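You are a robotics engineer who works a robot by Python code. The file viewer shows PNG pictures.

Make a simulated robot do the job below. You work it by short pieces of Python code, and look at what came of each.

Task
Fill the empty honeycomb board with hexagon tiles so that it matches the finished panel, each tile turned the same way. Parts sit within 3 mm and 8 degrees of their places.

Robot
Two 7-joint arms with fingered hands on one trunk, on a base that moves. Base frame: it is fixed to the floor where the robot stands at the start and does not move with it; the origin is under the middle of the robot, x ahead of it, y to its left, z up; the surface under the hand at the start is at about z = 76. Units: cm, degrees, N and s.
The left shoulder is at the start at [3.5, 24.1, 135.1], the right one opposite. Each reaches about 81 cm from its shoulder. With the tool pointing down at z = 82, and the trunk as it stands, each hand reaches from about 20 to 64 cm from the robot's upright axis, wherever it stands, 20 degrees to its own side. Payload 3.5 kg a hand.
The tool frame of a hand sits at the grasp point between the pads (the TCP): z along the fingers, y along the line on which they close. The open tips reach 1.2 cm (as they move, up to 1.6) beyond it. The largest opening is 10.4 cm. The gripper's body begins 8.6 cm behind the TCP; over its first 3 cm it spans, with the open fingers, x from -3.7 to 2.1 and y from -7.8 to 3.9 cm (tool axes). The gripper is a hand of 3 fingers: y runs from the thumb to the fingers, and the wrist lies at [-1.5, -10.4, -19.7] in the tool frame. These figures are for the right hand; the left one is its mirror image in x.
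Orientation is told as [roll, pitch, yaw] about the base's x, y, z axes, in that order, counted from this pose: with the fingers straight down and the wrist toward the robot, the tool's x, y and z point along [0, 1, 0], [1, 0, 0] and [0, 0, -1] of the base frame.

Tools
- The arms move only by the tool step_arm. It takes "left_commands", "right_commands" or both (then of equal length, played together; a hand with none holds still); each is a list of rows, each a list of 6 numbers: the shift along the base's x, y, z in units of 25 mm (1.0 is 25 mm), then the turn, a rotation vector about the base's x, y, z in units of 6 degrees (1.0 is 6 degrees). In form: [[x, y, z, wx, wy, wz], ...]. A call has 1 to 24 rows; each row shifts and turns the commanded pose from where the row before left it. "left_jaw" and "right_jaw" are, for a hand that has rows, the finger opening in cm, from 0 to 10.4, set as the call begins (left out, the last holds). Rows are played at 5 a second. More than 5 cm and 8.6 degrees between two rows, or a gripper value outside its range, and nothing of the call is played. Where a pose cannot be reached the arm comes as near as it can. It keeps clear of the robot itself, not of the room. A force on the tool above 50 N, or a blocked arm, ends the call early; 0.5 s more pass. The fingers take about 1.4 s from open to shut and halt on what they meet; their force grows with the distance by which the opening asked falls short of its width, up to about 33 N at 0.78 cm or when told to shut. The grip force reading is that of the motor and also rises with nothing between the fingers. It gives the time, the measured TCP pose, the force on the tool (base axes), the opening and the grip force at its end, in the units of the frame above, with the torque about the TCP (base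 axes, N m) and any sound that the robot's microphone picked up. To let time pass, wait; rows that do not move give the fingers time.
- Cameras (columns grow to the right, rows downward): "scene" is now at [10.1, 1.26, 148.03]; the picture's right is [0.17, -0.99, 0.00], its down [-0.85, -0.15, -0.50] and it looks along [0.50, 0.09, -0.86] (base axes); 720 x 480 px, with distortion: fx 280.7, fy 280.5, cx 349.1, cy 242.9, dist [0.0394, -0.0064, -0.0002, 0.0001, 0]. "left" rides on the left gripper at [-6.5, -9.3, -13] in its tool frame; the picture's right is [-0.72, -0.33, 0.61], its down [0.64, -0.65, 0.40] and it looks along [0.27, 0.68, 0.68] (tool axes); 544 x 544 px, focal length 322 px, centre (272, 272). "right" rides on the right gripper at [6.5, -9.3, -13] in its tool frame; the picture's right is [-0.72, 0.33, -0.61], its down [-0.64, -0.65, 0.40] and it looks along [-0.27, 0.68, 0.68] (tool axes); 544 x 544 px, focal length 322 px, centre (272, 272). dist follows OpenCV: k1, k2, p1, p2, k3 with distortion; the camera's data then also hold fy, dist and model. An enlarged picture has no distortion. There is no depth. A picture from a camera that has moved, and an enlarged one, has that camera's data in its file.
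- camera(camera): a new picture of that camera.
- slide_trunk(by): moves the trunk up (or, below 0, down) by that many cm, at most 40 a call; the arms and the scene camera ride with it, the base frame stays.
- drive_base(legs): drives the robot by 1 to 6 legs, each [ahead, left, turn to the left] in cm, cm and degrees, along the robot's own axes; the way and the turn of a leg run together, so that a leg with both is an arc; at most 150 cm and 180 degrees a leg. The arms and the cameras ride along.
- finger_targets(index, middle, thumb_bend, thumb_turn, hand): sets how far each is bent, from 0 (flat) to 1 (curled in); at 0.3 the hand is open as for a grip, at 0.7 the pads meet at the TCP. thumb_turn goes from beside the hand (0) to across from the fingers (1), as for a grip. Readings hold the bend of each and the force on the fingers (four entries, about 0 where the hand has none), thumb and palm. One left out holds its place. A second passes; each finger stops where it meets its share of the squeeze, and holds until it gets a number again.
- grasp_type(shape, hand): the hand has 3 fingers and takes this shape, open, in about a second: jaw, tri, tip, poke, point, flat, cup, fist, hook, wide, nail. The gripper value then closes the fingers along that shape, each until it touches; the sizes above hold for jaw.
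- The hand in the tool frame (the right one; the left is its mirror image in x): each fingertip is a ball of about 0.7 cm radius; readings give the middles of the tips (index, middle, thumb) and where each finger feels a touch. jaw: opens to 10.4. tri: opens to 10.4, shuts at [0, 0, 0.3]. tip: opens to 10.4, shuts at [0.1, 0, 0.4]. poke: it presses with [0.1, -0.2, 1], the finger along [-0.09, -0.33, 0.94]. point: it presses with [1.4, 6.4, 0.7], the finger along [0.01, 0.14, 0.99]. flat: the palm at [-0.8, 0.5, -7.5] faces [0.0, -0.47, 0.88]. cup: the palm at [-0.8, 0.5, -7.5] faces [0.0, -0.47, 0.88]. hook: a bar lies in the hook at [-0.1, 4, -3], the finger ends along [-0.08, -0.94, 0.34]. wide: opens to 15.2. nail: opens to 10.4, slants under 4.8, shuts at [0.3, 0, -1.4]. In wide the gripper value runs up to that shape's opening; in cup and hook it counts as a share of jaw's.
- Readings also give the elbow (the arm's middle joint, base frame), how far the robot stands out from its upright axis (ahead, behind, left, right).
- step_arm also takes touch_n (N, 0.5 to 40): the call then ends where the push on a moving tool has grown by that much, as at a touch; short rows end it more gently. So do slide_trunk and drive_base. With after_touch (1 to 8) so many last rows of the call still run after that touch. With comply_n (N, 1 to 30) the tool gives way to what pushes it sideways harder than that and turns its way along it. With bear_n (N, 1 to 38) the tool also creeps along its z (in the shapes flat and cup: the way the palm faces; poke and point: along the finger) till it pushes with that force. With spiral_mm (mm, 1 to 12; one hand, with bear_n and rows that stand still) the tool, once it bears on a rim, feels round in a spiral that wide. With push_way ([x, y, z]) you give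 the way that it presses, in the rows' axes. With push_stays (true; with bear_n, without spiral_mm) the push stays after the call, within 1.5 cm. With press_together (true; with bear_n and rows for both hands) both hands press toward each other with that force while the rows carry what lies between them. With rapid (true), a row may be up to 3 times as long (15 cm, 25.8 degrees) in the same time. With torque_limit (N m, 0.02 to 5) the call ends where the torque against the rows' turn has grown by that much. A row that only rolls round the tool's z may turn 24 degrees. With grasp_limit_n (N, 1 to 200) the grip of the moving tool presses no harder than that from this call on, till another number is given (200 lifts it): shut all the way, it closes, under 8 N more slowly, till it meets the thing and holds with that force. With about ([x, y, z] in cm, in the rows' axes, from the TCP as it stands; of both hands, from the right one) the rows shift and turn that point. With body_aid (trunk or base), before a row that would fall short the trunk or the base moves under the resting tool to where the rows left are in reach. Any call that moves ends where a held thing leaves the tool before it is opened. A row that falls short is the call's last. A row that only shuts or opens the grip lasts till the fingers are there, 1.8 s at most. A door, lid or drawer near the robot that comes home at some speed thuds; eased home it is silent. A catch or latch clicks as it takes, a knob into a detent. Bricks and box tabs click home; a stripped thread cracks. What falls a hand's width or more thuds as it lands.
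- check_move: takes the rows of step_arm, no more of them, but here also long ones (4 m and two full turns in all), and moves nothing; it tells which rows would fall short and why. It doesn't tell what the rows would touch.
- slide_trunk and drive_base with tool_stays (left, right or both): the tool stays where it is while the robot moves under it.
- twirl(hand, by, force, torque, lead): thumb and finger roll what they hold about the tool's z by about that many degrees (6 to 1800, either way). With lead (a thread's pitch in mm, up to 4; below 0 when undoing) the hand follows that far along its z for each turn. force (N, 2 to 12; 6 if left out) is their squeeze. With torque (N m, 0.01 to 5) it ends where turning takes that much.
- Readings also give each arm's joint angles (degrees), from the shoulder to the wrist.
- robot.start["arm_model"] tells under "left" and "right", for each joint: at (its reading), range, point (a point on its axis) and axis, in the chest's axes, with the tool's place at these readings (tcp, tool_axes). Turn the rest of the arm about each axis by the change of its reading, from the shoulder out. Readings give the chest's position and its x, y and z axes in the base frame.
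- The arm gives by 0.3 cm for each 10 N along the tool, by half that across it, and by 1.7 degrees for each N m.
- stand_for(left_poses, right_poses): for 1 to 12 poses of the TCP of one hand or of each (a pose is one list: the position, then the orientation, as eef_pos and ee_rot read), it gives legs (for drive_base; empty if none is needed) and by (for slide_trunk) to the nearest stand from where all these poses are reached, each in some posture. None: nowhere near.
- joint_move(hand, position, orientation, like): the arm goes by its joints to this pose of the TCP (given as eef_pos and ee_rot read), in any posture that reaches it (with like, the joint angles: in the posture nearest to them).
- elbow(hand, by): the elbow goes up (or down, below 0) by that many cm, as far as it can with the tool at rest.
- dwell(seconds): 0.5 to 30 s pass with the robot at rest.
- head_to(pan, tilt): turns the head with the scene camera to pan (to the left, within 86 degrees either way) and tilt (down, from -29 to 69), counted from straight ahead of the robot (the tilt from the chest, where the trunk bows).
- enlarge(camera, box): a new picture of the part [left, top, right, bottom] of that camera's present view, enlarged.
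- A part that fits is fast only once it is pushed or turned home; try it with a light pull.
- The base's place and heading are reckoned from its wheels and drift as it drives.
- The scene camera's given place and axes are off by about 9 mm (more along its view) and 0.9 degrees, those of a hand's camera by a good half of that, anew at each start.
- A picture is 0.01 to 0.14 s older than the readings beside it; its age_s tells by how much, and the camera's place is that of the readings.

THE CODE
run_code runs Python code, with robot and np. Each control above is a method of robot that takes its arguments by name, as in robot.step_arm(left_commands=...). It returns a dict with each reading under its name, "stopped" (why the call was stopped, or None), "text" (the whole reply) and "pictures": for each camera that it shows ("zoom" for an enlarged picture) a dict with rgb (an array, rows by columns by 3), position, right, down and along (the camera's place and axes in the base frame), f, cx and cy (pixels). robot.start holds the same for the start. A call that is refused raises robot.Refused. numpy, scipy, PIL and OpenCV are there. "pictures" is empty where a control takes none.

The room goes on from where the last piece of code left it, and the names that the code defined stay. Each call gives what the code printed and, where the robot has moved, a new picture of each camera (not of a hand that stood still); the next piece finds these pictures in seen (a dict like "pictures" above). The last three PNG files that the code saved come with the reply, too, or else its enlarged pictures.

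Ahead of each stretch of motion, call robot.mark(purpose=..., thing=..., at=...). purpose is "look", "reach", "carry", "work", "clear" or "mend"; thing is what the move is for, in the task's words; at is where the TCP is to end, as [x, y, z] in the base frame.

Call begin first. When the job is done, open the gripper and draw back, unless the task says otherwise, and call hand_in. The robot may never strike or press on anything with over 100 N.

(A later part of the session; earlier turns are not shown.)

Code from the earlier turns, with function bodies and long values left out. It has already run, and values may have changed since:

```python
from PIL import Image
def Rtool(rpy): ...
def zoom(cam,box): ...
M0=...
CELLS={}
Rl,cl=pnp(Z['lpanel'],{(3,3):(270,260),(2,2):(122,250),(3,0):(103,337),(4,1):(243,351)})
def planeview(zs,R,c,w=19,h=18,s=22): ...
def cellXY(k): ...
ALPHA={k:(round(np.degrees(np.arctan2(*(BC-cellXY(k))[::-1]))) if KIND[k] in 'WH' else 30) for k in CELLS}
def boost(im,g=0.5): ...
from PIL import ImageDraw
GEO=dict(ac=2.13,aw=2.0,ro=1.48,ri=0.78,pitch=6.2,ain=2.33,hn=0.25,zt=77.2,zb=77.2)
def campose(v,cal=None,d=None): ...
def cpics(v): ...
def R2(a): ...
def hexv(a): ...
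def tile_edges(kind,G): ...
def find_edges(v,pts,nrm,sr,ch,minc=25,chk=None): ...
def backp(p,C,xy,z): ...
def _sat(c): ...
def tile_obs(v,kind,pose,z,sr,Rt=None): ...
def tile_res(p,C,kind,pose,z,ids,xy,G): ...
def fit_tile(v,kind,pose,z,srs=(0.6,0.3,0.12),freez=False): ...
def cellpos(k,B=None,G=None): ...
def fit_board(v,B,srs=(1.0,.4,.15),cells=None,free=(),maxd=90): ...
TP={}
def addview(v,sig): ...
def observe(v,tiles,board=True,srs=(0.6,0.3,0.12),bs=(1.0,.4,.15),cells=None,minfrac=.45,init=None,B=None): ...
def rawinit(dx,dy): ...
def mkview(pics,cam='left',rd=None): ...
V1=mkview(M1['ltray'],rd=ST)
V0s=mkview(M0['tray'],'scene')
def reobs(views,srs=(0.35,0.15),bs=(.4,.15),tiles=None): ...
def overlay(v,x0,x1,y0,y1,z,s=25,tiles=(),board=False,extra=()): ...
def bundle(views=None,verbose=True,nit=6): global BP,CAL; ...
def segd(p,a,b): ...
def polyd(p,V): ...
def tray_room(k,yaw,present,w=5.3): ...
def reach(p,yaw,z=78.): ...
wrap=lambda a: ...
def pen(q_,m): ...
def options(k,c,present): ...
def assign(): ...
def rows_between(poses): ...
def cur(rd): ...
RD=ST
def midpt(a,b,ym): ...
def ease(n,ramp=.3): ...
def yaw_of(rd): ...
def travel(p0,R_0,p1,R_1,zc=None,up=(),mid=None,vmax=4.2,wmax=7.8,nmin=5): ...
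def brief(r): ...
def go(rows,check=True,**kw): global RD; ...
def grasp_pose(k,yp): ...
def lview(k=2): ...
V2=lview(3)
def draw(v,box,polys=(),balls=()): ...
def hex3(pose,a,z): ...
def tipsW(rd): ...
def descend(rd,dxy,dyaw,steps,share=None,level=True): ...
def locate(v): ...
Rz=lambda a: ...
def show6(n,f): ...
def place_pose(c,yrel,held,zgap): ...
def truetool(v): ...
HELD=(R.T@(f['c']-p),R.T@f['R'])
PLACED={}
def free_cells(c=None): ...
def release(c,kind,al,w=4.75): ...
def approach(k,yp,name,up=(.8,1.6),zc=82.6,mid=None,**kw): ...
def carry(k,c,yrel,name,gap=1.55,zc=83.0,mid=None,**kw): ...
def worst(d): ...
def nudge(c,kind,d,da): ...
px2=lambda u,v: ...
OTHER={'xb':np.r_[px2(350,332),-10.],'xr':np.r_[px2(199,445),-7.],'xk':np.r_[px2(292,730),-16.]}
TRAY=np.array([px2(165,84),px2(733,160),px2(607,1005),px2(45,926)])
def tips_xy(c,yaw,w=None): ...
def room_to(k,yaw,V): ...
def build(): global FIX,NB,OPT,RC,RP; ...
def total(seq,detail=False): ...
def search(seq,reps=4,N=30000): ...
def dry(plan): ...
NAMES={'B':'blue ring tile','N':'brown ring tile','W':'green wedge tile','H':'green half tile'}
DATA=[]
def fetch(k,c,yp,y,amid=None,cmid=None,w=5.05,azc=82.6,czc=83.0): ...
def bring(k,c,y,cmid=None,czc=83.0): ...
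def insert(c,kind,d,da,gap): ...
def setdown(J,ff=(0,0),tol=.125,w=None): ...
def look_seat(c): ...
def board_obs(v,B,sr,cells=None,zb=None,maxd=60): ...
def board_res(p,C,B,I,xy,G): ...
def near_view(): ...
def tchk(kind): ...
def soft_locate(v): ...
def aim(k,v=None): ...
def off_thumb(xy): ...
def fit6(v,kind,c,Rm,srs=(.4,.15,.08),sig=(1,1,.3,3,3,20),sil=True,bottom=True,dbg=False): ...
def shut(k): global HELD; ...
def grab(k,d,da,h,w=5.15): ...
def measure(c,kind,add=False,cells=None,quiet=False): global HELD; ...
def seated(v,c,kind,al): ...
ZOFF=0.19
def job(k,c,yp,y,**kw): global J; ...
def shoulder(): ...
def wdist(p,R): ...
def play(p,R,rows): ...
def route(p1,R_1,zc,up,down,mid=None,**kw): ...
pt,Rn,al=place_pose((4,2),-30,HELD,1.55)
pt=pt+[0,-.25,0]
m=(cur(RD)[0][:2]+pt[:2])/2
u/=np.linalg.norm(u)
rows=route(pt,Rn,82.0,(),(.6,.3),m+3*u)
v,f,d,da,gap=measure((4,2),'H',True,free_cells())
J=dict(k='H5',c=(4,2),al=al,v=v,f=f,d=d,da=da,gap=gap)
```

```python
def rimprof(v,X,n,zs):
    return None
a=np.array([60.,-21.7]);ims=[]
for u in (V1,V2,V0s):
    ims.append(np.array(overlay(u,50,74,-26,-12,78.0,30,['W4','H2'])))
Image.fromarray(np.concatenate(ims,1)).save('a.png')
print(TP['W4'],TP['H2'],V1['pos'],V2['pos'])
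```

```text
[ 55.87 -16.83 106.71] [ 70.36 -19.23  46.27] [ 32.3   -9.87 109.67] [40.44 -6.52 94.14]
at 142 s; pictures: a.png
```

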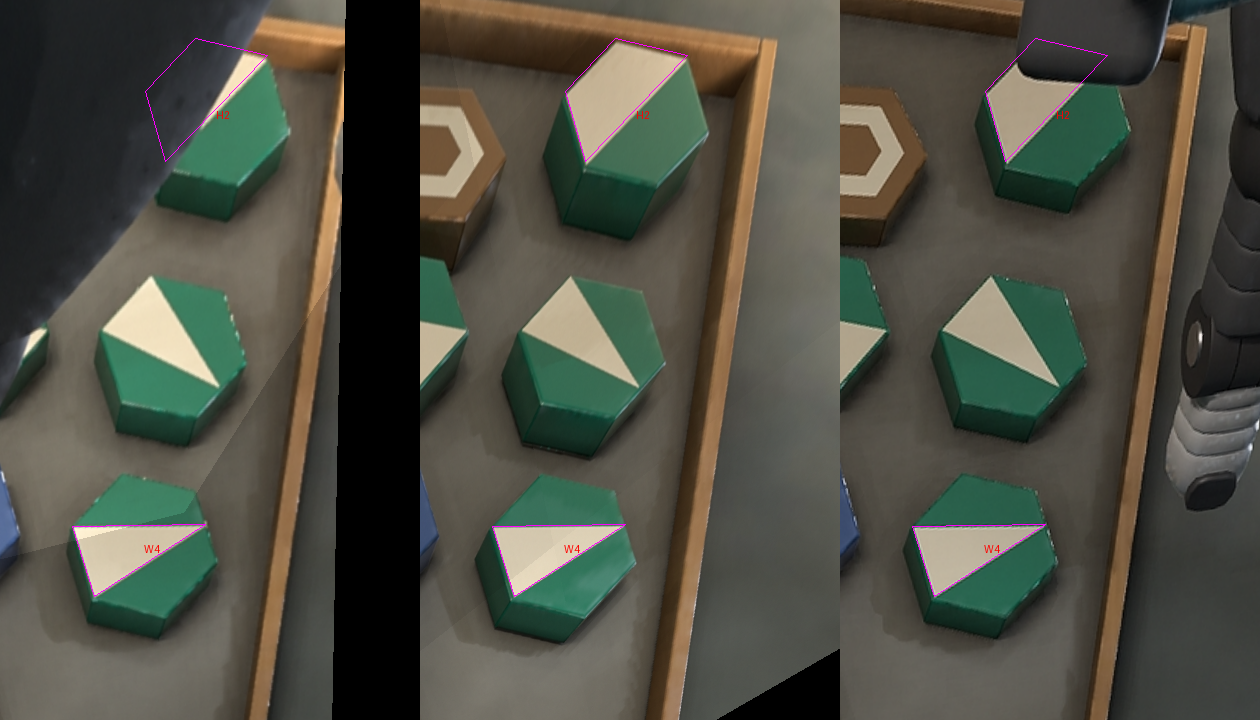

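```python
def nudge(J):
    c,kind,d,da=J['c'],J['k'][0],J['d'],J['da']
    go(descend(RD,d*.85,da*.7,[-.08,0,.07,.08,.08,.08,.08],share=[.6,.4],level=False),touch_n=2)
    v,f,d,da,gap=measure(c,kind,False,free_cells());J.update(v=v,f=f,d=d,da=da,gap=gap);print('after nudge worst %.3f'%worst(d))
def setdown(J,ff=(0,0),tol=.105,w=None):
    k,c=J['k'],J['c']
    if np.linalg.norm(J['d'])>.9 or abs(J['da'])>4 or not 1.2<J['gap']<2.2: raise RuntimeError('hover is odd')
    v,f,d,da,gap=insert(c,k[0],J['d']+np.array(ff),J['da'],J['gap'])
    DATA.append((k,c,J['d'].copy(),np.array(ff),J['da'],-d-np.array(ff),gap));print('extra',-d-np.array(ff),'worst %.3f'%worst(d))
    J.update(v=v,f=f,d=d,da=da,gap=gap)
    if tol<=worst(d)<.3 and gap<.6: nudge(J)
    Image.fromarray(J['v']['pics'][-1]['rgb']).save('in.png')
    nb=any(np.linalg.norm(cellpos(j)-cellpos(c)+GEO['pitch']*(R2(yaw_of(RD))@[1,0]))<1 for j in PLACED)
    if worst(J['d'])<tol and J['gap']<.44: J['rel']=release(c,k[0],J['al'],w or (4.6 if nb else 4.75));return True
    print('NOT RELEASED');return False
def bring(k,c,y,cmid=None,czc=83.0):
    al=carry(k,c,y,NAMES[k[0]]+' to row %d, cell %d'%(c[0]+1,c[1]+1),mid=cmid,zc=czc,wmax=8.3)
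    if np.linalg.norm(cur(RD)[0][:2]-cellpos(c))>1.5: raise RuntimeError('did not arrive')
    v,f,d,da,gap=measure(c,k[0],True,free_cells());Image.fromarray(v['pics'][-1]['rgb']).save('hover.png')
    return dict(k=k,c=c,al=al,v=v,f=f,d=d,da=da,gap=gap)
J=fetch('W4',(2,1),-73,90,w=5.0)
```

```text
path bow 0.0 zc 82.6 min wrist dist 39.5 rows 18
t 145.7 stopped None pos [55.67, -17.11, 80.18] rot [0.0, 0.1, -73.3] F [-0.1, -0.5, 0.2] w 4.63 gf 0.1 ff [0.0, 0.1, 0.1, 0.0, 0.0, 0.0]
   tips [[-0.57, 2.95, 0.46], [1.08, 3.08, 0.35], [0.05, -3.21, 0.36]] q [17.0, 24.9, -16.8, 99.5, 30.4, -65.1, -4.7] chest [9.05, 2.92, 123.53]
    ["left joints allow a turn about the tool's z of: [130.0, -80.0]"]
W4 c [ 55.94 -16.9   77.98] yaw 106.68 tilt [ 0.01 -0.  ] sd [0.003, 0.004, 0.003, 0.03, 0.03, 0.097] frac 0.71 rms 0.003 [ 6 39 26 11 21 19 17  0]
   view d [-0.04  0.04 -0.04  0.05  0.06  0.02] moved {} | to go [0.05 0.09] turn -0.06 down 2.07
t 147.2 stopped None pos [55.67, -16.91, 78.29] rot [0.0, 0.1, -73.3] F [0.0, -0.8, -0.8] w 4.87 gf 0.1 ff [0.1, 0.1, 0.0, 0.0, 0.1, 0.0]
   tips [[-0.57, 3.22, 0.38], [1.11, 3.26, 0.39], [0.05, -3.21, 0.36]] q [16.3, 24.4, -17.3, 96.5, 30.2, -61.8, -6.1] chest [9.06, 2.93, 123.53]
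    ["left joints allow a turn about the tool's z of: [110.0, -70.0]"]
t 148.3 stopped None pos [55.67, -16.93, 78.29] rot [0.0, 0.0, -73.3] F [0.1, 0.1, -0.4] w 4.01 gf 9.1 ff [4.8, 2.7, 0.1, 0.1, 7.2, 0.0]
   tips [[-0.61, 2.71, 0.5], [1.09, 2.67, 0.38], [-0.07, -2.78, 0.3]] q [16.3, 24.4, -17.3, 96.5, 30.1, -61.7, -6.1] chest [9.06, 2.92, 123.53]
    ['left_mean force: [0.13, -0.1, 0.26]', 'left_touch: [[-0.64, 2.18, 0.45], [1.07, 2.18, 0.34], [-0.03, -2.24, 0.35]]', 'right_mean force: [-0.27, -0.02, -0.13]', "left joints allow a turn about the tool's z of: [110.0, -70.0]"]
grasped c [ 56.03 -16.94  77.84] yaw 107.11 tilt [-0.12  0.02] sd [0.031, 0.024, 0.047, 0.257, 0.454, 0.14] frac 0.76 rms 0.001 [ 3 39 34  2 21 15  7  0]
   in tool [0.29 0.07 0.47]
   path bow 0.0 zc 83.0 min wrist dist 33.1 rows 24
t 153.6 stopped None pos [72.38, 34.7, 81.04] rot [-0.2, -0.3, 79.6] F [-0.6, -0.1, 0.2] w 3.96 gf 9.1 ff [4.7, 2.6, 0.1, 0.0, 6.7, 0.0]
   tips [[-0.61, 2.71, 0.5], [1.09, 2.67, 0.38], [-0.07, -2.78, 0.3]] q [7.3, 24.3, 48.5, 84.7, -21.6, -95.6, 74.9] chest [9.1, 2.95, 123.47]
    ['left_touch: [[-0.58, 2.2, 0.53], [1.11, 2.18, 0.45], [-0.03, -2.18, 0.56]]', "left joints allow a turn about the tool's z of: [170.0, -70.0]"]
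held c [72.13 34.77 80.46] yaw -99.75 tilt [-0.04 -0.4 ] sd [0.016, 0.036, 0.047, 0.305, 0.396, 0.136] frac 0.76 rms 0.001 [ 3 39 34  4 14 13 21  0]
   view d [-0.01  0.14 -0.1   0.03  0.05 -0.  ] n 162 mad 0.004 in tool [0.25 0.02 0.47] | to go [0.15, -0.252] turn -0.06 gap 1.50 alpha -89.9 want -90
at 154 s; pictures: scene, left, grasp.png, hover.png
```

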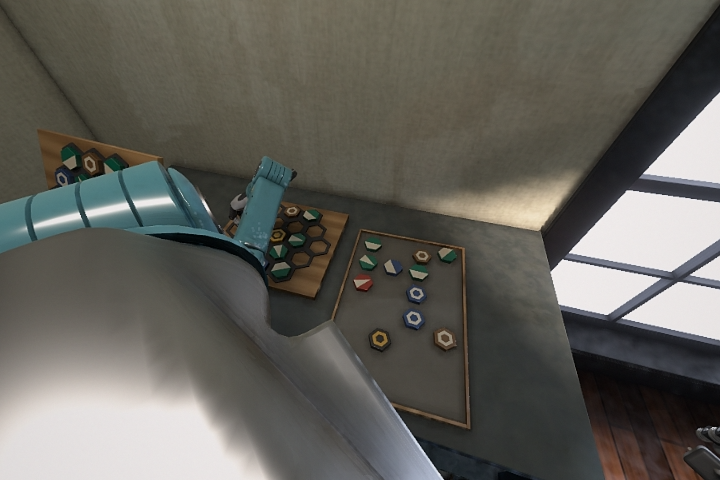

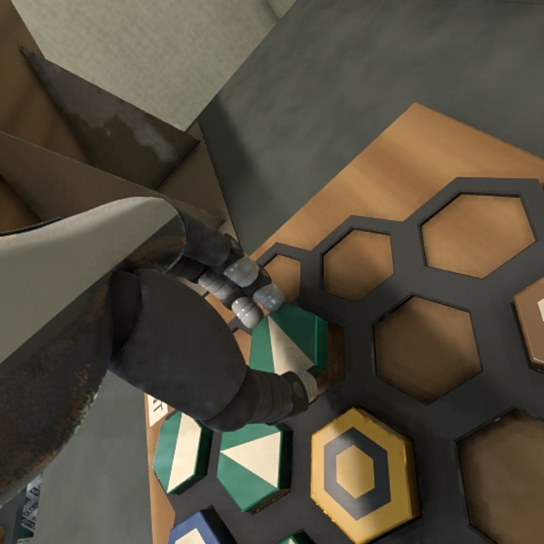

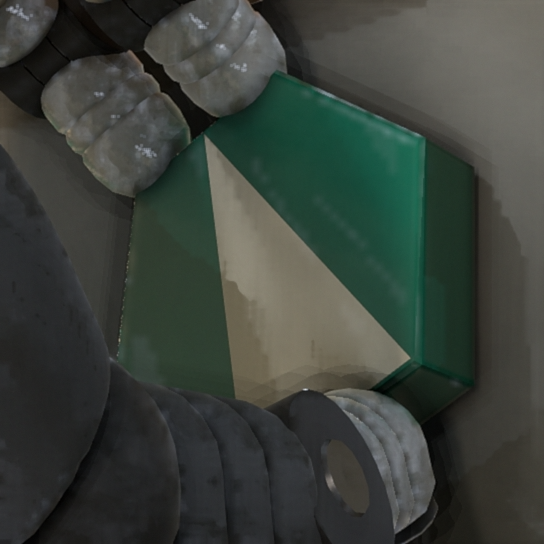

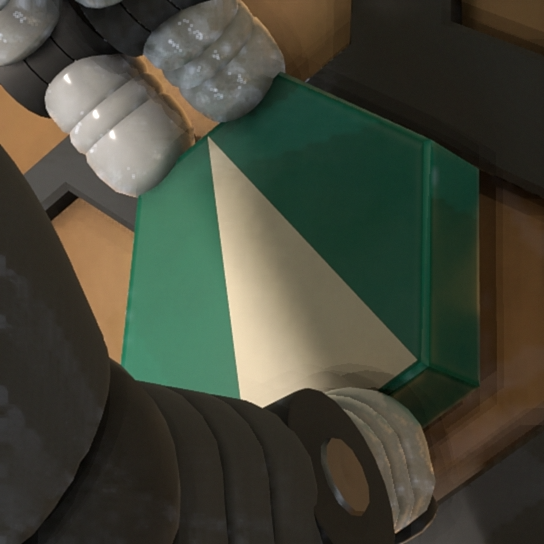

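```python
setdown(J,ff=(.03,0))
```

```text
t 155.9 stopped stopped in row 9 (left hand): the force on the tool changed by as much as was asked; the commanded pose now lies on the row's line, as far along as the tool got pos [72.64, 34.27, 79.82] rot [-0.3, -0.2, 79.5] F [0.4, 0.2, 0.8] w 3.96 gf 9.1 ff [5.0, 2.4, 0.0, 0.0, 7.6, 0.0]
   tips [[-0.61, 2.71, 0.5], [1.09, 2.67, 0.38], [-0.07, -2.78, 0.3]] q [8.2, 24.2, 47.8, 82.0, -22.1, -93.5, 76.1] chest [9.09, 2.94, 123.47]
    ['left_touch: [[-0.57, 2.17, 0.47], [1.01, 2.2, 0.63], [-0.02, -2.23, 0.5]]', "left joints allow a turn about the tool's z of: [160.0, -70.0]", "stopped in row 9 (left hand): the force on the tool changed by as much as was asked; the commanded pose now lies on the row's line, as far along as the tool got"]
held c [72.46 34.47 79.27] yaw -100.36 tilt [-2.72  0.84] sd [0.025, 0.055, 0.071, 0.392, 0.415, 0.168] frac 0.76 rms 0.001 [ 3 39 34 13 21  0]
   view d [ 0.02  0.13  0.02 -0.03  0.01 -0.08] n 153 mad 0.004 in tool [0.31 0.08 0.54] | to go [-0.242, 0.068] turn 0.55 gap 0.30 alpha -90.5 want -90
extra [ 0.21 -0.07] worst 0.230
t 157.5 stopped None pos [72.63, 34.23, 79.7] rot [-0.3, -0.2, 80.0] F [0.2, -0.9, -0.3] w 3.96 gf 9.0 ff [4.7, 2.4, 0.1, 0.0, 7.4, 0.0]
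   tips [[-0.61, 2.71, 0.5], [1.09, 2.67, 0.38], [-0.07, -2.78, 0.3]] q [8.1, 23.9, 48.1, 82.1, -22.3, -93.6, 76.4] chest [9.09, 2.94, 123.47]
    ['left_touch: [[-0.57, 2.16, 0.56], [1.13, 2.28, 0.56], [0.01, -2.21, 0.52]]', "left joints allow a turn about the tool's z of: [170.0, -60.0]"]
held c [72.27 34.54 79.16] yaw -99.91 tilt [-2.07  0.62] sd [0.024, 0.053, 0.069, 0.392, 0.412, 0.159] frac 0.75 rms 0.001 [ 3 39 33 12 21  0]
   view d [ 0.05  0.13  0.08 -0.    0.06 -0.09] n 163 mad 0.005 in tool [0.29 0.03 0.49] | to go [-0.032, 0.001] turn 0.10 gap 0.19 alpha -90.1 want -90
after nudge worst 0.030
t 158.5 stopped None pos [72.63, 34.22, 79.66] rot [-0.3, -0.2, 80.0] F [0.0, -0.1, 0.1] w 4.52 gf 0.0 ff [0.0, 0.0, 0.0, 0.0, 0.1, 0.1]
   tips [[-0.55, 2.95, 0.44], [1.09, 3.03, 0.47], [0.01, -3.01, 0.28]] q [8.1, 23.9, 48.1, 82.0, -22.3, -93.5, 76.5] chest [9.1, 2.94, 123.47]
    ['left_mean force: [-0.18, 0.35, 0.15]', 'right_mean force: [0.39, -0.09, -0.22]', "left joints allow a turn about the tool's z of: [170.0, -60.0]"]
seated (2, 1) W off [-0.02  0.01] dz 0.03 tilt [-0.1   0.04] turn err -0.2 frac 0.75 sd z 0.08 tilt 0.5
at 159 s; pictures: scene, left, in.png, rel.png
```

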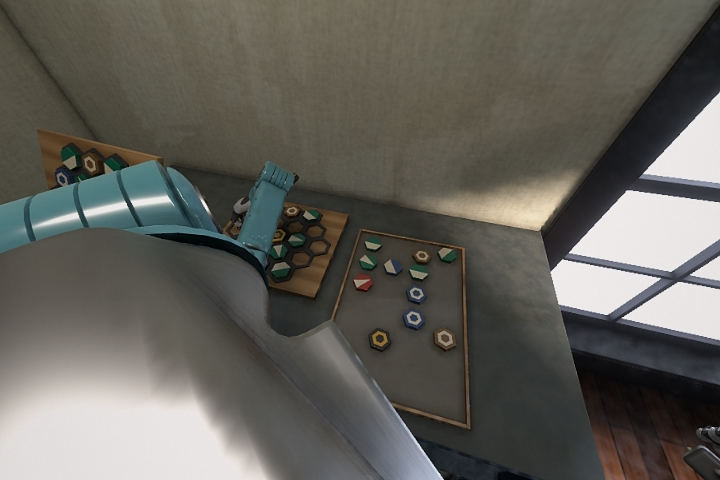

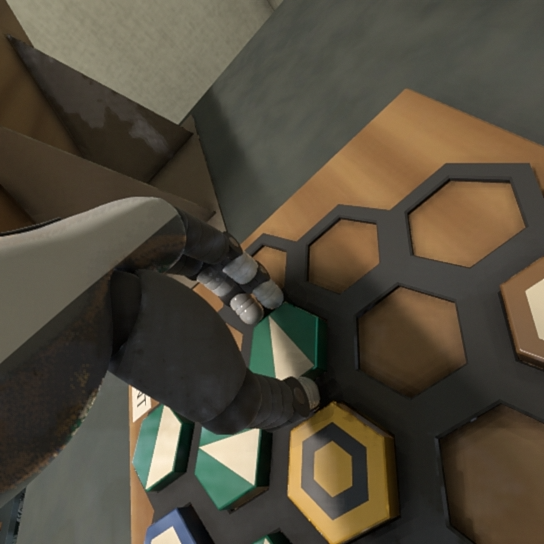

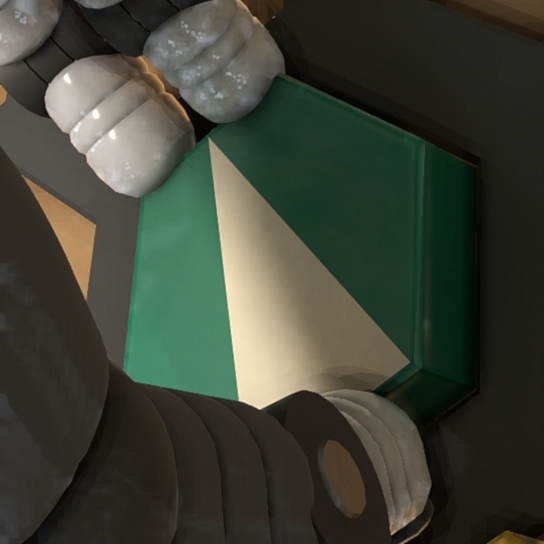

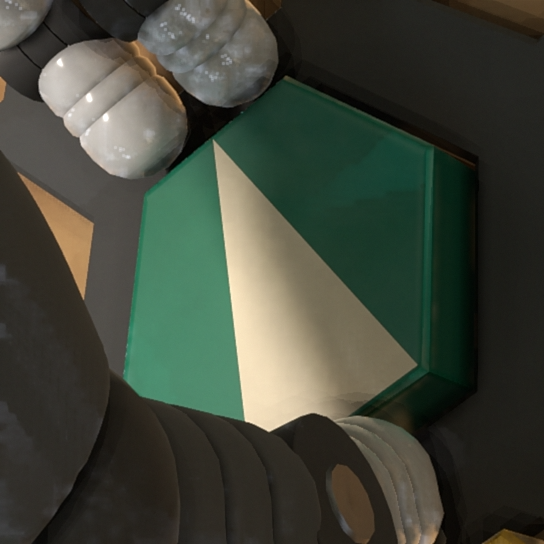

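```python
def setdown(J,ff=(0,0),tol=.105,w=None):
    k,c=J['k'],J['c']
    if np.linalg.norm(J['d'])>.9 or abs(J['da'])>4 or not 1.2<J['gap']<2.2: raise RuntimeError('hover is odd')
    r=go(descend(RD,J['d']+np.array(ff),J['da'],np.array([.16,.34,.34,.16])*(J['gap']-.68),share=[.7,.3],level=False),touch_n=2.5)
    v,f,d,da,gap=measure(c,k[0],False,free_cells());print('extra',-d-np.array(ff));J.update(v=v,f=f,d=d,da=da,gap=gap)
    if r['stopped'] or worst(d)>.4 or gap<.4: print('CHECK');return False
    return finish(J,tol,w)
def finish(J,tol=.105,w=None):
    k,c=J['k'],J['c']
    go(descend(RD,J['d']*.9,J['da']*.7,[.04,.1,.12,.11,.1,.09,.09,.09],share=[.7,.3],level=False),touch_n=1.8)
    v,f,d,da,gap=measure(c,k[0],False,free_cells());J.update(v=v,f=f,d=d,da=da,gap=gap);print('worst %.3f'%worst(d))
    Image.fromarray(J['v']['pics'][-1]['rgb']).save('in.png')
    nb=any(np.linalg.norm(cellpos(j)-cellpos(c)+GEO['pitch']*(R2(yaw_of(RD))@[1,0]))<1 for j in PLACED)
    if worst(J['d'])<tol and J['gap']<.44: J['rel']=release(c,k[0],J['al'],w or (4.6 if nb else 4.75));return True
    print('NOT RELEASED');return False
_aim=aim
def aim(k,v=None):
    v,f,d,da,h=_aim(k,v)
    g=fit6(v,k[0],f['c'],f['R'],srs=(.15,.08),sig=(1,1,.3,.15,.15,20));z=g['c'][2]+(.04 if k[0] in 'HW' else 0)
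    h2=truetool(v)[0][2]-z-ZOFF;print('   down by size %.2f (sd %.2f)'%(h2,g['sd'][2]))
    if g['sd'][2]<.07 and abs(h2-h)<.35: h=.65*h2+.35*h
    return v,f,d,da,h
def lowpath(rows,lim=25.6,zmin=80.2):
    p0,R_0=cur(RD);ps=play(p0,R_0,rows);out=[(p0,R_0)]
    for p,R in ps:
        p=p.copy()
        while wdist(p,R)<lim and p[2]>zmin: p[2]-=.05
        out.append((p,R))
    print('   z',[round(float(p[2]),1) for p,R in out],'\n   wd',[round(float(wdist(*q_)),1) for q_ in out])
    return rows_between(out)
g,y=grasp_pose('W6',-1);print(g,y,wdist(np.r_[g,80.2],Rtool([0,0,y])))
rows=lowpath(route(np.r_[g,80.1],Rtool([0,0,y]),82.0,(.8,1.6),(.2,),mid=np.array([58.,13.])))
print(robot.check_move(left_commands=rows)['text'])
```

```text
[38.81  5.61] -0.7675152479771796 25.357021272271293
   z [79.7, 80.5, 82.1, 82.1, 82.1, 82.1, 82.1, 82.1, 82.1, 82.1, 82.1, 82.1, 82.1, 82.1, 82.1, 81.4, 80.6, 80.2, 80.2, 80.2, 80.2] 
   wd [47.7, 47.3, 46.5, 46.1, 44.9, 43.0, 40.8, 38.4, 36.1, 34.0, 32.1, 30.3, 28.7, 27.3, 26.1, 25.6, 25.6, 25.6, 25.5, 25.4, 25.4]
every row is in reach
left fingertips at the last pose, as now bent (base frame): [[41.7, 5.0, 79.6], [41.8, 6.7, 79.6], [35.8, 5.7, 79.7]]
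at 159 s; pictures: scene
```

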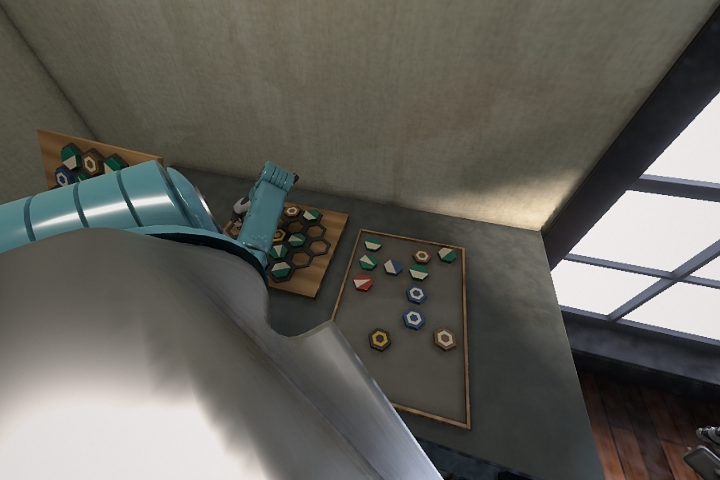

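```python
robot.mark(purpose='reach',thing='green wedge tile',at=[float(g[0]),float(g[1]),GEO['zt']+ZOFF])
go(rows)
if np.linalg.norm(cur(RD)[0][:2]-g)>1: raise RuntimeError('did not arrive')
v,f,d,da,h=aim('W6')
if np.linalg.norm(d)>.8 or abs(da)>4 or f['frac']<.5 or not 1.6<h<2.9: raise RuntimeError('aim is odd')
TP['W6']=np.r_[f['c'][:2],f['yaw']]
grab('W6',d+[.08,0],da,h,5.1)
pt,Rn,al=place_pose((1,2),90,HELD,1.55);assert abs(wrap(al-ALPHA[(1,2)]))<2
rows=lowpath(route(pt,Rn,82.6,(.7,1.3),(.6,.3),mid=np.array([61.,11.5])))
robot.mark(purpose='carry',thing='green wedge tile to row 2, cell 3',at=[float(pt[0]),float(pt[1]),79.4])
go(rows)
if np.linalg.norm(cur(RD)[0][:2]-pt[:2])>1: raise RuntimeError('did not arrive')
v,f,d,da,gap=measure((1,2),'W',True,free_cells());J=dict(k='W6',c=(1,2),al=al,v=v,f=f,d=d,da=da,gap=gap);Image.fromarray(v['pics'][-1]['rgb']).save('hover.png')
```

```text
t 162.7 stopped None pos [38.66, 5.69, 80.02] rot [0.0, -0.1, -0.8] F [0.0, -1.2, 0.0] w 4.56 gf 0.1 ff [0.0, 0.1, 0.1, 0.2, 0.0, 0.0]
   tips [[-0.55, 2.95, 0.44], [1.09, 3.03, 0.47], [0.0, -3.16, 0.25]] q [-36.2, 13.5, -23.9, 139.6, -42.3, -85.5, 74.0] chest [9.09, 2.96, 123.52]
    ["left joints allow a turn about the tool's z of: [110.0, -10.0]"]
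W6 c [38.81  5.99 77.98] yaw 59.25 tilt [0.01 0.01] sd [0.003, 0.003, 0.003, 0.03, 0.03, 0.076] frac 1.00 rms 0.002 [22 39 39  0 11 21 21]
   view d [ 0.03 -0.06 -0.01 -0.01  0.1  -0.09] moved {} | to go [ 0.11 -0.08] turn -0.03 down 1.85
   down by size 1.84 (sd 0.02)
t 164.3 stopped None pos [38.92, 5.54, 78.16] rot [0.1, -0.1, -0.7] F [0.3, 0.0, -0.2] w 5.0 gf 0.1 ff [0.0, 0.0, 0.1, 0.0, 0.0, 0.0]
   tips [[-0.56, 3.32, 0.35], [1.07, 3.23, 0.37], [0.15, -3.29, 0.32]] q [-35.3, 13.2, -23.3, 135.6, -41.8, -83.0, 75.6] chest [9.09, 2.95, 123.52]
    ["left joints allow a turn about the tool's z of: [110.0, -20.0]"]
t 165.4 stopped None pos [38.92, 5.53, 78.16] rot [0.1, -0.1, -0.7] F [0.4, 0.5, 0.3] w 4.11 gf 8.8 ff [4.8, 2.3, 0.1, 0.0, 7.2, 0.0]
   tips [[-0.64, 2.72, 0.4], [1.08, 2.82, 0.29], [-0.05, -2.71, 0.26]] q [-35.3, 13.2, -23.3, 135.6, -41.8, -82.9, 75.7] chest [9.1, 2.95, 123.52]
    ['left_mean force: [0.05, -0.12, 0.03]', 'left_touch: [[-0.6, 2.19, 0.37], [1.13, 2.21, 0.25], [-0.03, -2.17, 0.37]]', 'right_mean force: [0.06, -0.03, -0.08]', "left joints allow a turn about the tool's z of: [110.0, -20.0]"]
grasped c [39.02  5.87 77.86] yaw 60.32 tilt [ 0.36 -0.06] sd [0.032, 0.021, 0.048, 0.331, 0.328, 0.135] frac 0.95 rms 0.007 [19 37 39  0  1 16 21]
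   in tool [0.49 0.08 0.21]
   z [78.2, 78.9, 80.2, 80.2, 80.4, 81.1, 82.4, 82.6, 82.6, 82.6, 82.6, 82.6, 82.6, 82.6, 82.3, 82.0, 81.8, 81.7, 81.1, 80.8] 
   wd [27.4, 26.7, 25.5, 25.6, 25.6, 25.6, 25.6, 27.3, 29.5, 32.0, 34.6, 37.4, 40.2, 43.0, 45.6, 47.8, 49.1, 49.6, 49.9, 50.0]
t 169.7 stopped None pos [76.37, 24.25, 80.93] rot [-0.1, 0.3, 78.8] F [-1.0, 0.2, -0.7] w 4.0 gf 8.9 ff [4.9, 3.0, 0.0, 0.0, 8.0, 0.1]
   tips [[-0.64, 2.72, 0.4], [1.07, 2.66, 0.31], [-0.05, -2.71, 0.26]] q [19.8, 27.0, 31.5, 74.2, -22.6, -99.8, 85.9] chest [9.11, 2.94, 123.45]
    ['left_touch: [[-0.6, 2.13, 0.34], [1.16, 2.22, 0.23], [-0.07, -2.2, 0.4]]', "left joints allow a turn about the tool's z of: [170.0, -50.0]"]
held c [75.97 24.56 80.63] yaw 139.78 tilt [0.21 0.51] sd [0.014, 0.032, 0.045, 0.328, 0.323, 0.132] frac 0.95 rms 0.006 [19 37 39  0  1 21 20]
   view d [ 0.02  0.09  0.05  0.02 -0.08  0.05] n 175 mad 0.006 in tool [0.47 0.04 0.22] | to go [0.009, -0.095] turn 0.42 gap 1.66 alpha 149.6 want 150
at 170 s; pictures: scene, left, grasp.png, hover.png
```

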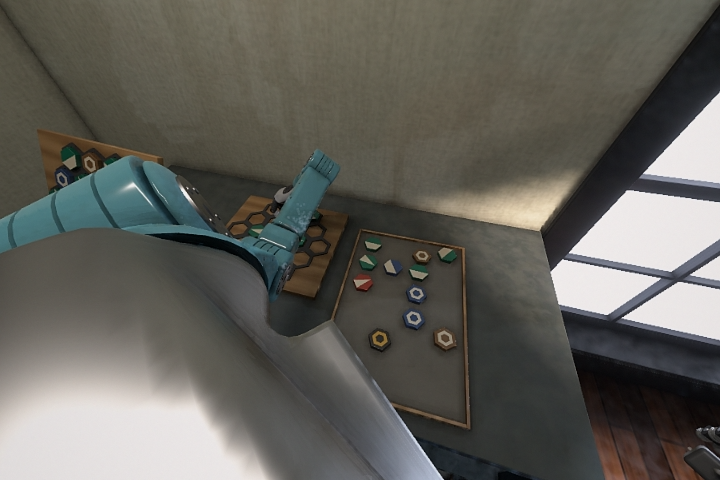

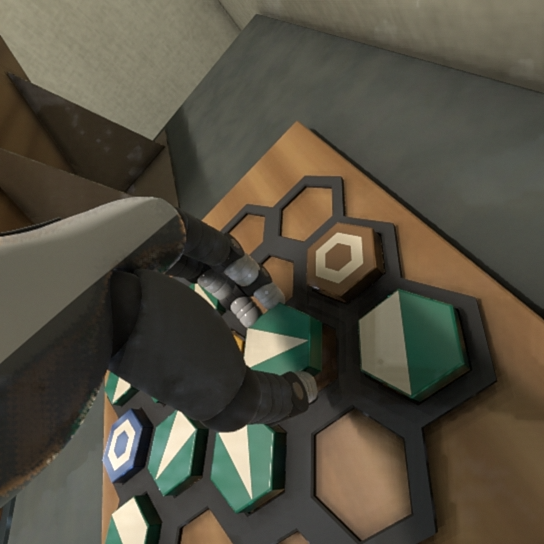

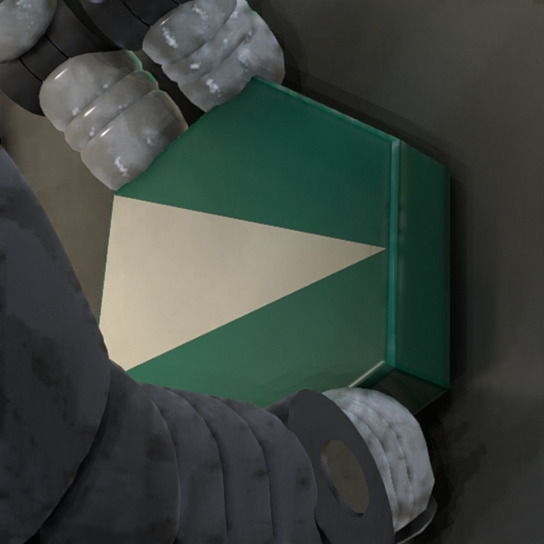

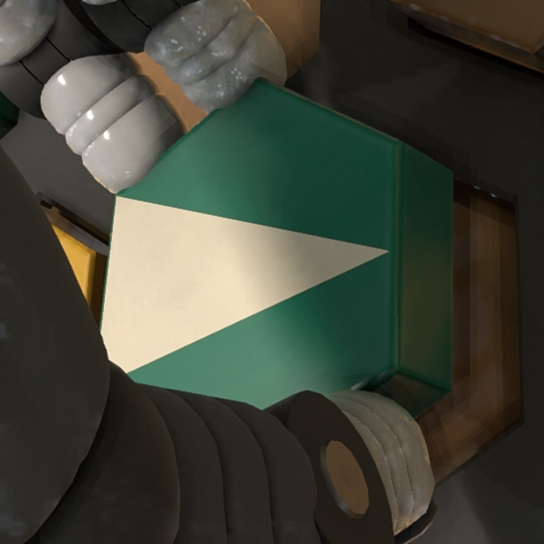

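```python
setdown(J)
```

```text
t 170.8 stopped None pos [76.49, 24.28, 79.9] rot [-0.1, 0.2, 79.4] F [0.3, -0.9, -0.7] w 4.0 gf 9.0 ff [5.0, 2.9, 0.0, 0.0, 8.0, 0.0]
   tips [[-0.64, 2.72, 0.4], [1.07, 2.66, 0.31], [-0.05, -2.71, 0.26]] q [20.4, 26.7, 31.3, 71.6, -23.0, -98.1, 87.3] chest [9.11, 2.94, 123.45]
    ['left_touch: [[-0.59, 2.19, 0.37], [1.12, 2.24, 0.31], [0.04, -2.17, 0.34]]', "left joints allow a turn about the tool's z of: [170.0, -40.0]"]
held c [76.1  24.5  79.57] yaw 140.26 tilt [0.11 0.36] sd [0.016, 0.036, 0.051, 0.36, 0.327, 0.133] frac 0.95 rms 0.005 [19 37 39  0 20]
   view d [ 0.06  0.11 -0.06  0.01  0.02 -0.09] n 169 mad 0.005 in tool [0.48 0.05 0.24] | to go [-0.116, -0.031] turn -0.07 gap 0.61 alpha 150.1 want 150
extra [0.12 0.03]
t 172.8 stopped stopped in row 8 (left hand): the force on the tool changed by as much as was asked; the commanded pose now lies on the row's line, as far along as the tool got pos [76.45, 24.28, 79.35] rot [-0.1, 0.1, 79.4] F [0.0, -0.4, 0.4] w 3.92 gf 8.8 ff [5.8, 3.7, 0.0, 0.0, 8.2, 0.0]
   tips [[-0.48, 2.69, 0.42], [1.03, 2.75, 0.43], [-0.05, -2.71, 0.26]] q [20.3, 26.5, 31.3, 71.0, -23.1, -97.5, 87.6] chest [9.09, 2.94, 123.45]
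    ['left_touch: [[-0.57, 2.31, 0.47], [0.9, 2.3, 0.62], [-0.07, -2.22, 0.34]]', "left joints allow a turn about the tool's z of: [170.0, -40.0]", "stopped in row 8 (left hand): the force on the tool changed by as much as was asked; the commanded pose now lies on the row's line, as far along as the tool got"]
held c [75.97 24.5  79.13] yaw 139.93 tilt [-1.22  1.19] sd [0.016, 0.034, 0.048, 0.322, 0.314, 0.128] frac 0.95 rms 0.001 [19 37 39  0 19]
   view d [ 0.08  0.13  0.17 -0.04  0.02 -0.  ] n 175 mad 0.007 in tool [0.5  0.05 0.27] | to go [-0.022, -0.02] turn 0.26 gap 0.16 alpha 149.7 want 150
worst 0.028
t 174.0 stopped None pos [76.6, 24.22, 79.43] rot [-0.1, 0.2, 79.4] F [0.8, 0.6, -0.2] w 4.72 gf 0.0 ff [0.0, 0.2, 0.0, 0.0, 0.1, 0.0]
   tips [[-0.53, 3.16, 0.41], [1.12, 3.24, 0.36], [0.06, -3.19, 0.29]] q [20.6, 26.6, 31.2, 70.7, -23.2, -97.4, 87.7] chest [9.1, 2.94, 123.45]
    ['left_mean force: [-0.56, 0.33, 0.31]', 'right_mean force: [0.12, -0.22, -0.07]', "left joints allow a turn about the tool's z of: [170.0, -40.0]"]
seated (1, 2) W off [-0.02  0.05] dz 0.04 tilt [-0.01  0.05] turn err -0.4 frac 0.92 sd z 0.06 tilt 0.4
at 174 s; pictures: scene, left, in.png, rel.png
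```

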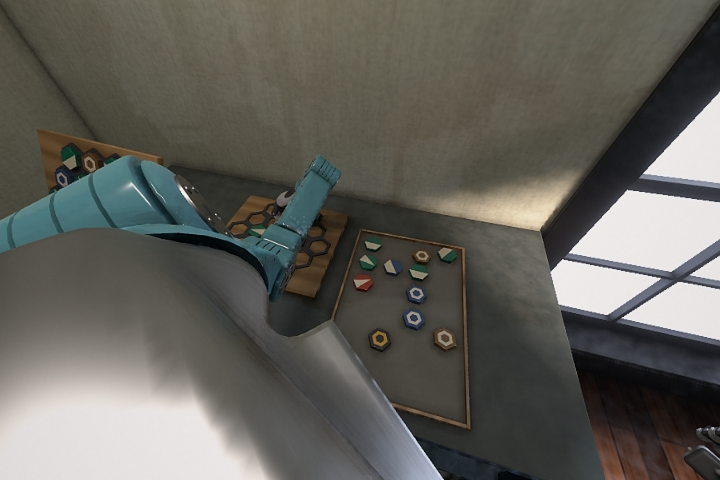

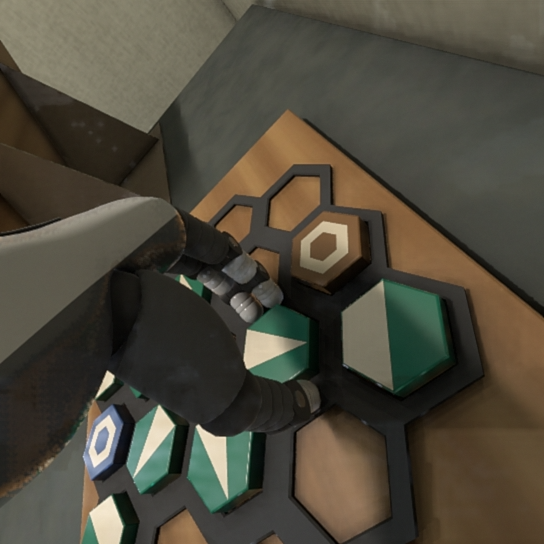

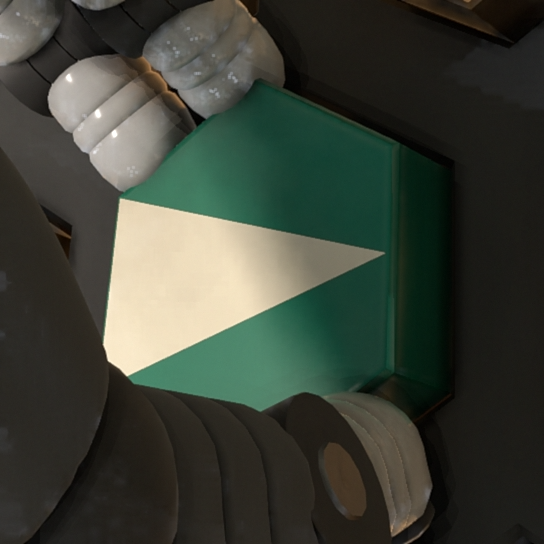

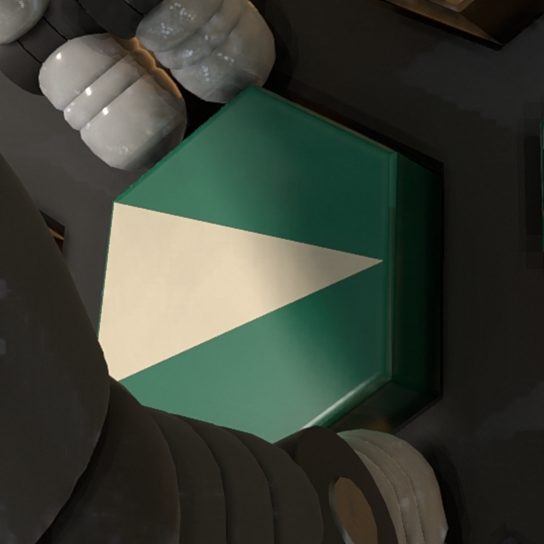

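```python
c13=cl+CELLS[(1,3)][0]*Rl[:,0]+CELLS[(1,3)][1]*Rl[:,1];c41=cl+CELLS[(4,1)][0]*Rl[:,0]+CELLS[(4,1)][1]*Rl[:,1]
ims=[]
for c_ in (c13,c41):
    im=Image.fromarray(planeview(M0['lpanel'],Rl,c_,4,4,60));d_=ImageDraw.Draw(im)
    for a_ in (1.5,2.18):
        h_=hexv(a_);d_.line([(240+60*p[0],240-60*p[1]) for p in list(h_)+[h_[0]]],fill=(255,0,0))
    ims.append(np.array(im))
Image.fromarray(np.concatenate(ims,1)).save('a.png')
Image.fromarray(zoom('scene',[30,120,170,210])['rgb']).save('b.png')
```

```text
at 174 s; pictures: a.png, b.png
```

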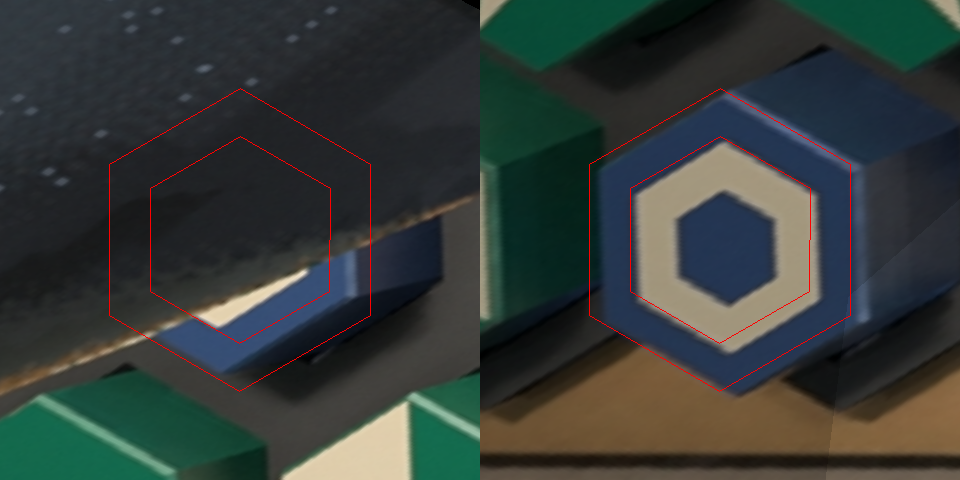

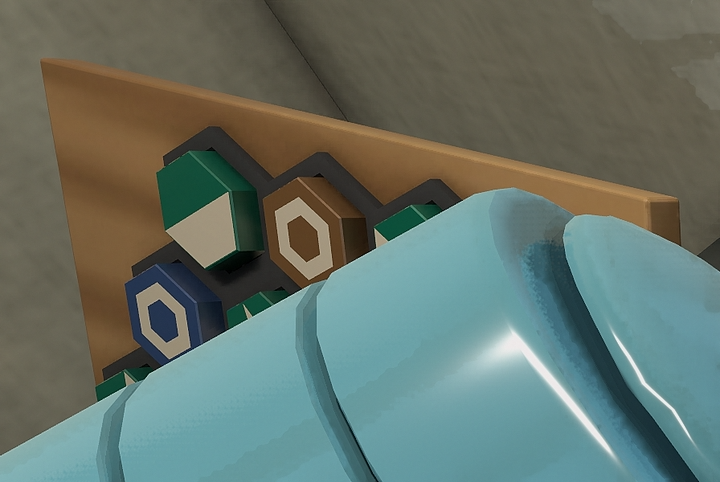

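```python
def job(k,c,yp,y,ff=(0,0),**kw):
    global J
    J=fetch(k,c,yp,y,**kw);f=J['f']
    if f['sd'][2]>.08 or f['frac']<.55 or np.abs(f['tilt']).max()>3 or HELD[0][2]>.5: print('CHECK HOVER');return False
    return setdown(J,ff=ff)
print([round(room_to('N1',57,V),2) for V in [TRAY]+[hexv(2.18)@R2(o[2]).T+o[:2] for o in [OTHER['xb'],TP['H3'],TP['H2']]]])
job('N1',(3,0),57,30,ff=(.08,0))
```

```text
[np.float64(2.31), np.float64(4.13), np.float64(2.49), np.float64(1.67)]
   path bow 0.0 zc 82.6 min wrist dist 48.1 rows 15
t 177.4 stopped None pos [68.83, -12.41, 80.37] rot [0.0, 0.0, 56.9] F [0.5, 0.4, 0.5] w 4.73 gf 0.0 ff [0.1, 0.0, 0.0, 0.0, 0.0, 0.0]
   tips [[-0.53, 3.16, 0.41], [1.11, 3.16, 0.41], [-0.05, -3.13, 0.3]] q [48.0, 0.4, 1.5, 48.4, -36.7, -99.3, 101.7] chest [9.11, 2.94, 123.45]
    ["left joints allow a turn about the tool's z of: [180.0, -10.0]"]
N1 c [ 68.94 -12.45  77.98] yaw -3.20 tilt [-0.   -0.01] sd [0.002, 0.003, 0.003, 0.029, 0.03, 0.184] frac 0.86 rms 0.005 [15 15  3  8 15 15  8  8  8  8  8  8]
   view d [ 0.04  0.02 -0.01 -0.   -0.05 -0.03] moved {'H2': [-0.14, -0.08, 0.02]} | to go [ 0.19 -0.19] turn -0.18 down 2.18
   down by size 2.14 (sd 0.02)
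t 179.1 stopped None pos [69.36, -12.64, 78.29] rot [0.0, 0.1, 56.9] F [0.4, 0.0, -0.6] w 4.96 gf 0.1 ff [0.0, 0.0, 0.1, 0.0, 0.0, 0.1]
   tips [[-0.54, 3.14, 0.44], [1.15, 3.17, 0.43], [-0.03, -3.25, 0.3]] q [50.6, 0.5, 1.8, 39.4, -36.5, -93.9, 105.4] chest [9.1, 2.94, 123.45]
    ["left joints allow a turn about the tool's z of: [170.0, -10.0]"]
t 180.2 stopped None pos [69.36, -12.64, 78.28] rot [0.0, 0.1, 56.9] F [0.7, -0.3, 0.1] w 3.93 gf 9.2 ff [4.9, 3.3, 0.1, 0.0, 8.1, 0.1]
   tips [[-0.49, 2.71, 0.39], [1.1, 2.73, 0.46], [0.09, -2.78, 0.27]] q [50.5, 0.5, 1.8, 39.4, -36.5, -93.9, 105.4] chest [9.1, 2.94, 123.45]
    ['left_mean force: [-0.23, 0.03, 0.1]', 'left_touch: [[-0.52, 2.23, 0.38], [1.13, 2.23, 0.41], [0.04, -2.25, 0.33]]', 'right_mean force: [0.23, -0.01, -0.12]', "left joints allow a turn about the tool's z of: [170.0, -10.0]"]
grasped c [ 68.87 -12.47  77.92] yaw -2.60 tilt [0.14 0.23] sd [0.002, 0.018, 0.021, 0.159, 0.149, 0.189] frac 0.91 rms 0.004 [15 15  7 10 15 15  8  8  8  8  8  8]
   in tool [ 0.41 -0.04  0.17]
   path bow 0.0 zc 83.0 min wrist dist 36.3 rows 21
t 184.7 stopped None pos [67.63, 38.28, 80.69] rot [0.2, 0.0, 19.8] F [-0.1, 0.5, -0.9] w 3.83 gf 8.9 ff [5.1, 3.6, 0.0, 0.1, 8.8, 0.0]
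   tips [[-0.54, 2.62, 0.39], [1.09, 2.54, 0.39], [0.09, -2.78, 0.27]] q [-33.7, 24.5, 54.5, 101.2, 25.1, -59.6, 33.9] chest [9.11, 2.94, 123.44]
    ['left_touch: [[-0.59, 2.11, 0.44], [1.12, 2.05, 0.35], [0.03, -2.26, 0.33]]', "left joints allow a turn about the tool's z of: [130.0, -160.0]"]
held c [67.47 38.59 80.47] yaw -39.61 tilt [0.26 0.33] sd [0.01, 0.015, 0.022, 0.155, 0.153, 0.189] frac 0.90 rms 0.004 [15 15  6 10 15 15  8  8  8  8  8  8]
   view d [ 0.04  0.   -0.04  0.03 -0.06  0.02] n 178 mad 0.003 in tool [ 0.4  -0.08  0.23] | to go [0.057, -0.094] turn -0.19 gap 1.50 alpha -29.8 want 30
t 185.8 stopped None pos [67.84, 38.08, 79.81] rot [0.2, 0.0, 19.8] F [0.2, 0.3, -0.3] w 3.76 gf 9.0 ff [5.0, 4.1, 0.1, 0.0, 9.0, 0.0]
   tips [[-0.54, 2.62, 0.39], [1.11, 2.63, 0.38], [0.16, -2.81, 0.3]] q [-32.8, 24.3, 53.5, 99.7, 24.2, -58.5, 33.9] chest [9.11, 2.94, 123.44]
    ['left_touch: [[-0.59, 2.17, 0.36], [1.15, 2.1, 0.41], [0.05, -2.28, 0.29]]', "left joints allow a turn about the tool's z of: [120.0, -160.0]"]
held c [67.61 38.54 79.61] yaw -40.89 tilt [0.27 0.42] sd [0.01, 0.015, 0.022, 0.154, 0.153, 0.188] frac 0.90 rms 0.004 [15 15  6 10 15 15  8  8  8  8  8  8]
   view d [ 0.06 -0.06 -0.02  0.06 -0.06 -0.01] n 164 mad 0.004 in tool [ 0.46 -0.07  0.23] | to go [-0.08, -0.039] turn 1.09 gap 0.64 alpha -31.1 want 30
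extra [0.   0.04]
t 187.6 stopped stopped in row 7 (left hand): the force on the tool changed by as much as was asked; the commanded pose now lies on the row's line, as far along as the tool got pos [67.66, 38.07, 79.52] rot [0.3, 0.0, 20.2] F [0.3, 1.4, 0.7] w 3.78 gf 9.0 ff [5.3, 3.8, 0.1, 0.0, 8.7, 0.0]
   tips [[-0.54, 2.62, 0.39], [1.1, 2.62, 0.38], [0.06, -2.78, 0.29]] q [-32.3, 23.8, 53.2, 99.7, 23.3, -58.5, 34.4] chest [9.1, 2.94, 123.44]
    ['left_touch: [[-0.6, 2.15, 0.39], [1.08, 2.06, 0.36], [-0.1, -2.32, 0.38]]', "left joints allow a turn about the tool's z of: [120.0, -160.0]", "stopped in row 7 (left hand): the force on the tool changed by as much as was asked; the commanded pose now lies on the row's line, as far along as the tool got"]
held c [67.47 38.38 79.3 ] yaw -39.94 tilt [0.15 1.01] sd [0.01, 0.015, 0.021, 0.152, 0.15, 0.188] frac 0.90 rms 0.004 [15 15  6 10 15 15  8  8  8  8  8  8]
   view d [-0.09 -0.01  0.05  0.04 -0.08  0.06] n 163 mad 0.004 in tool [ 0.44 -0.07  0.22] | to go [0.052, 0.126] turn 0.14 gap 0.33 alpha -30.1 want 30
worst 0.133
NOT RELEASED
at 188 s; pictures: scene, left, grasp.png, hover.png, in.png
```

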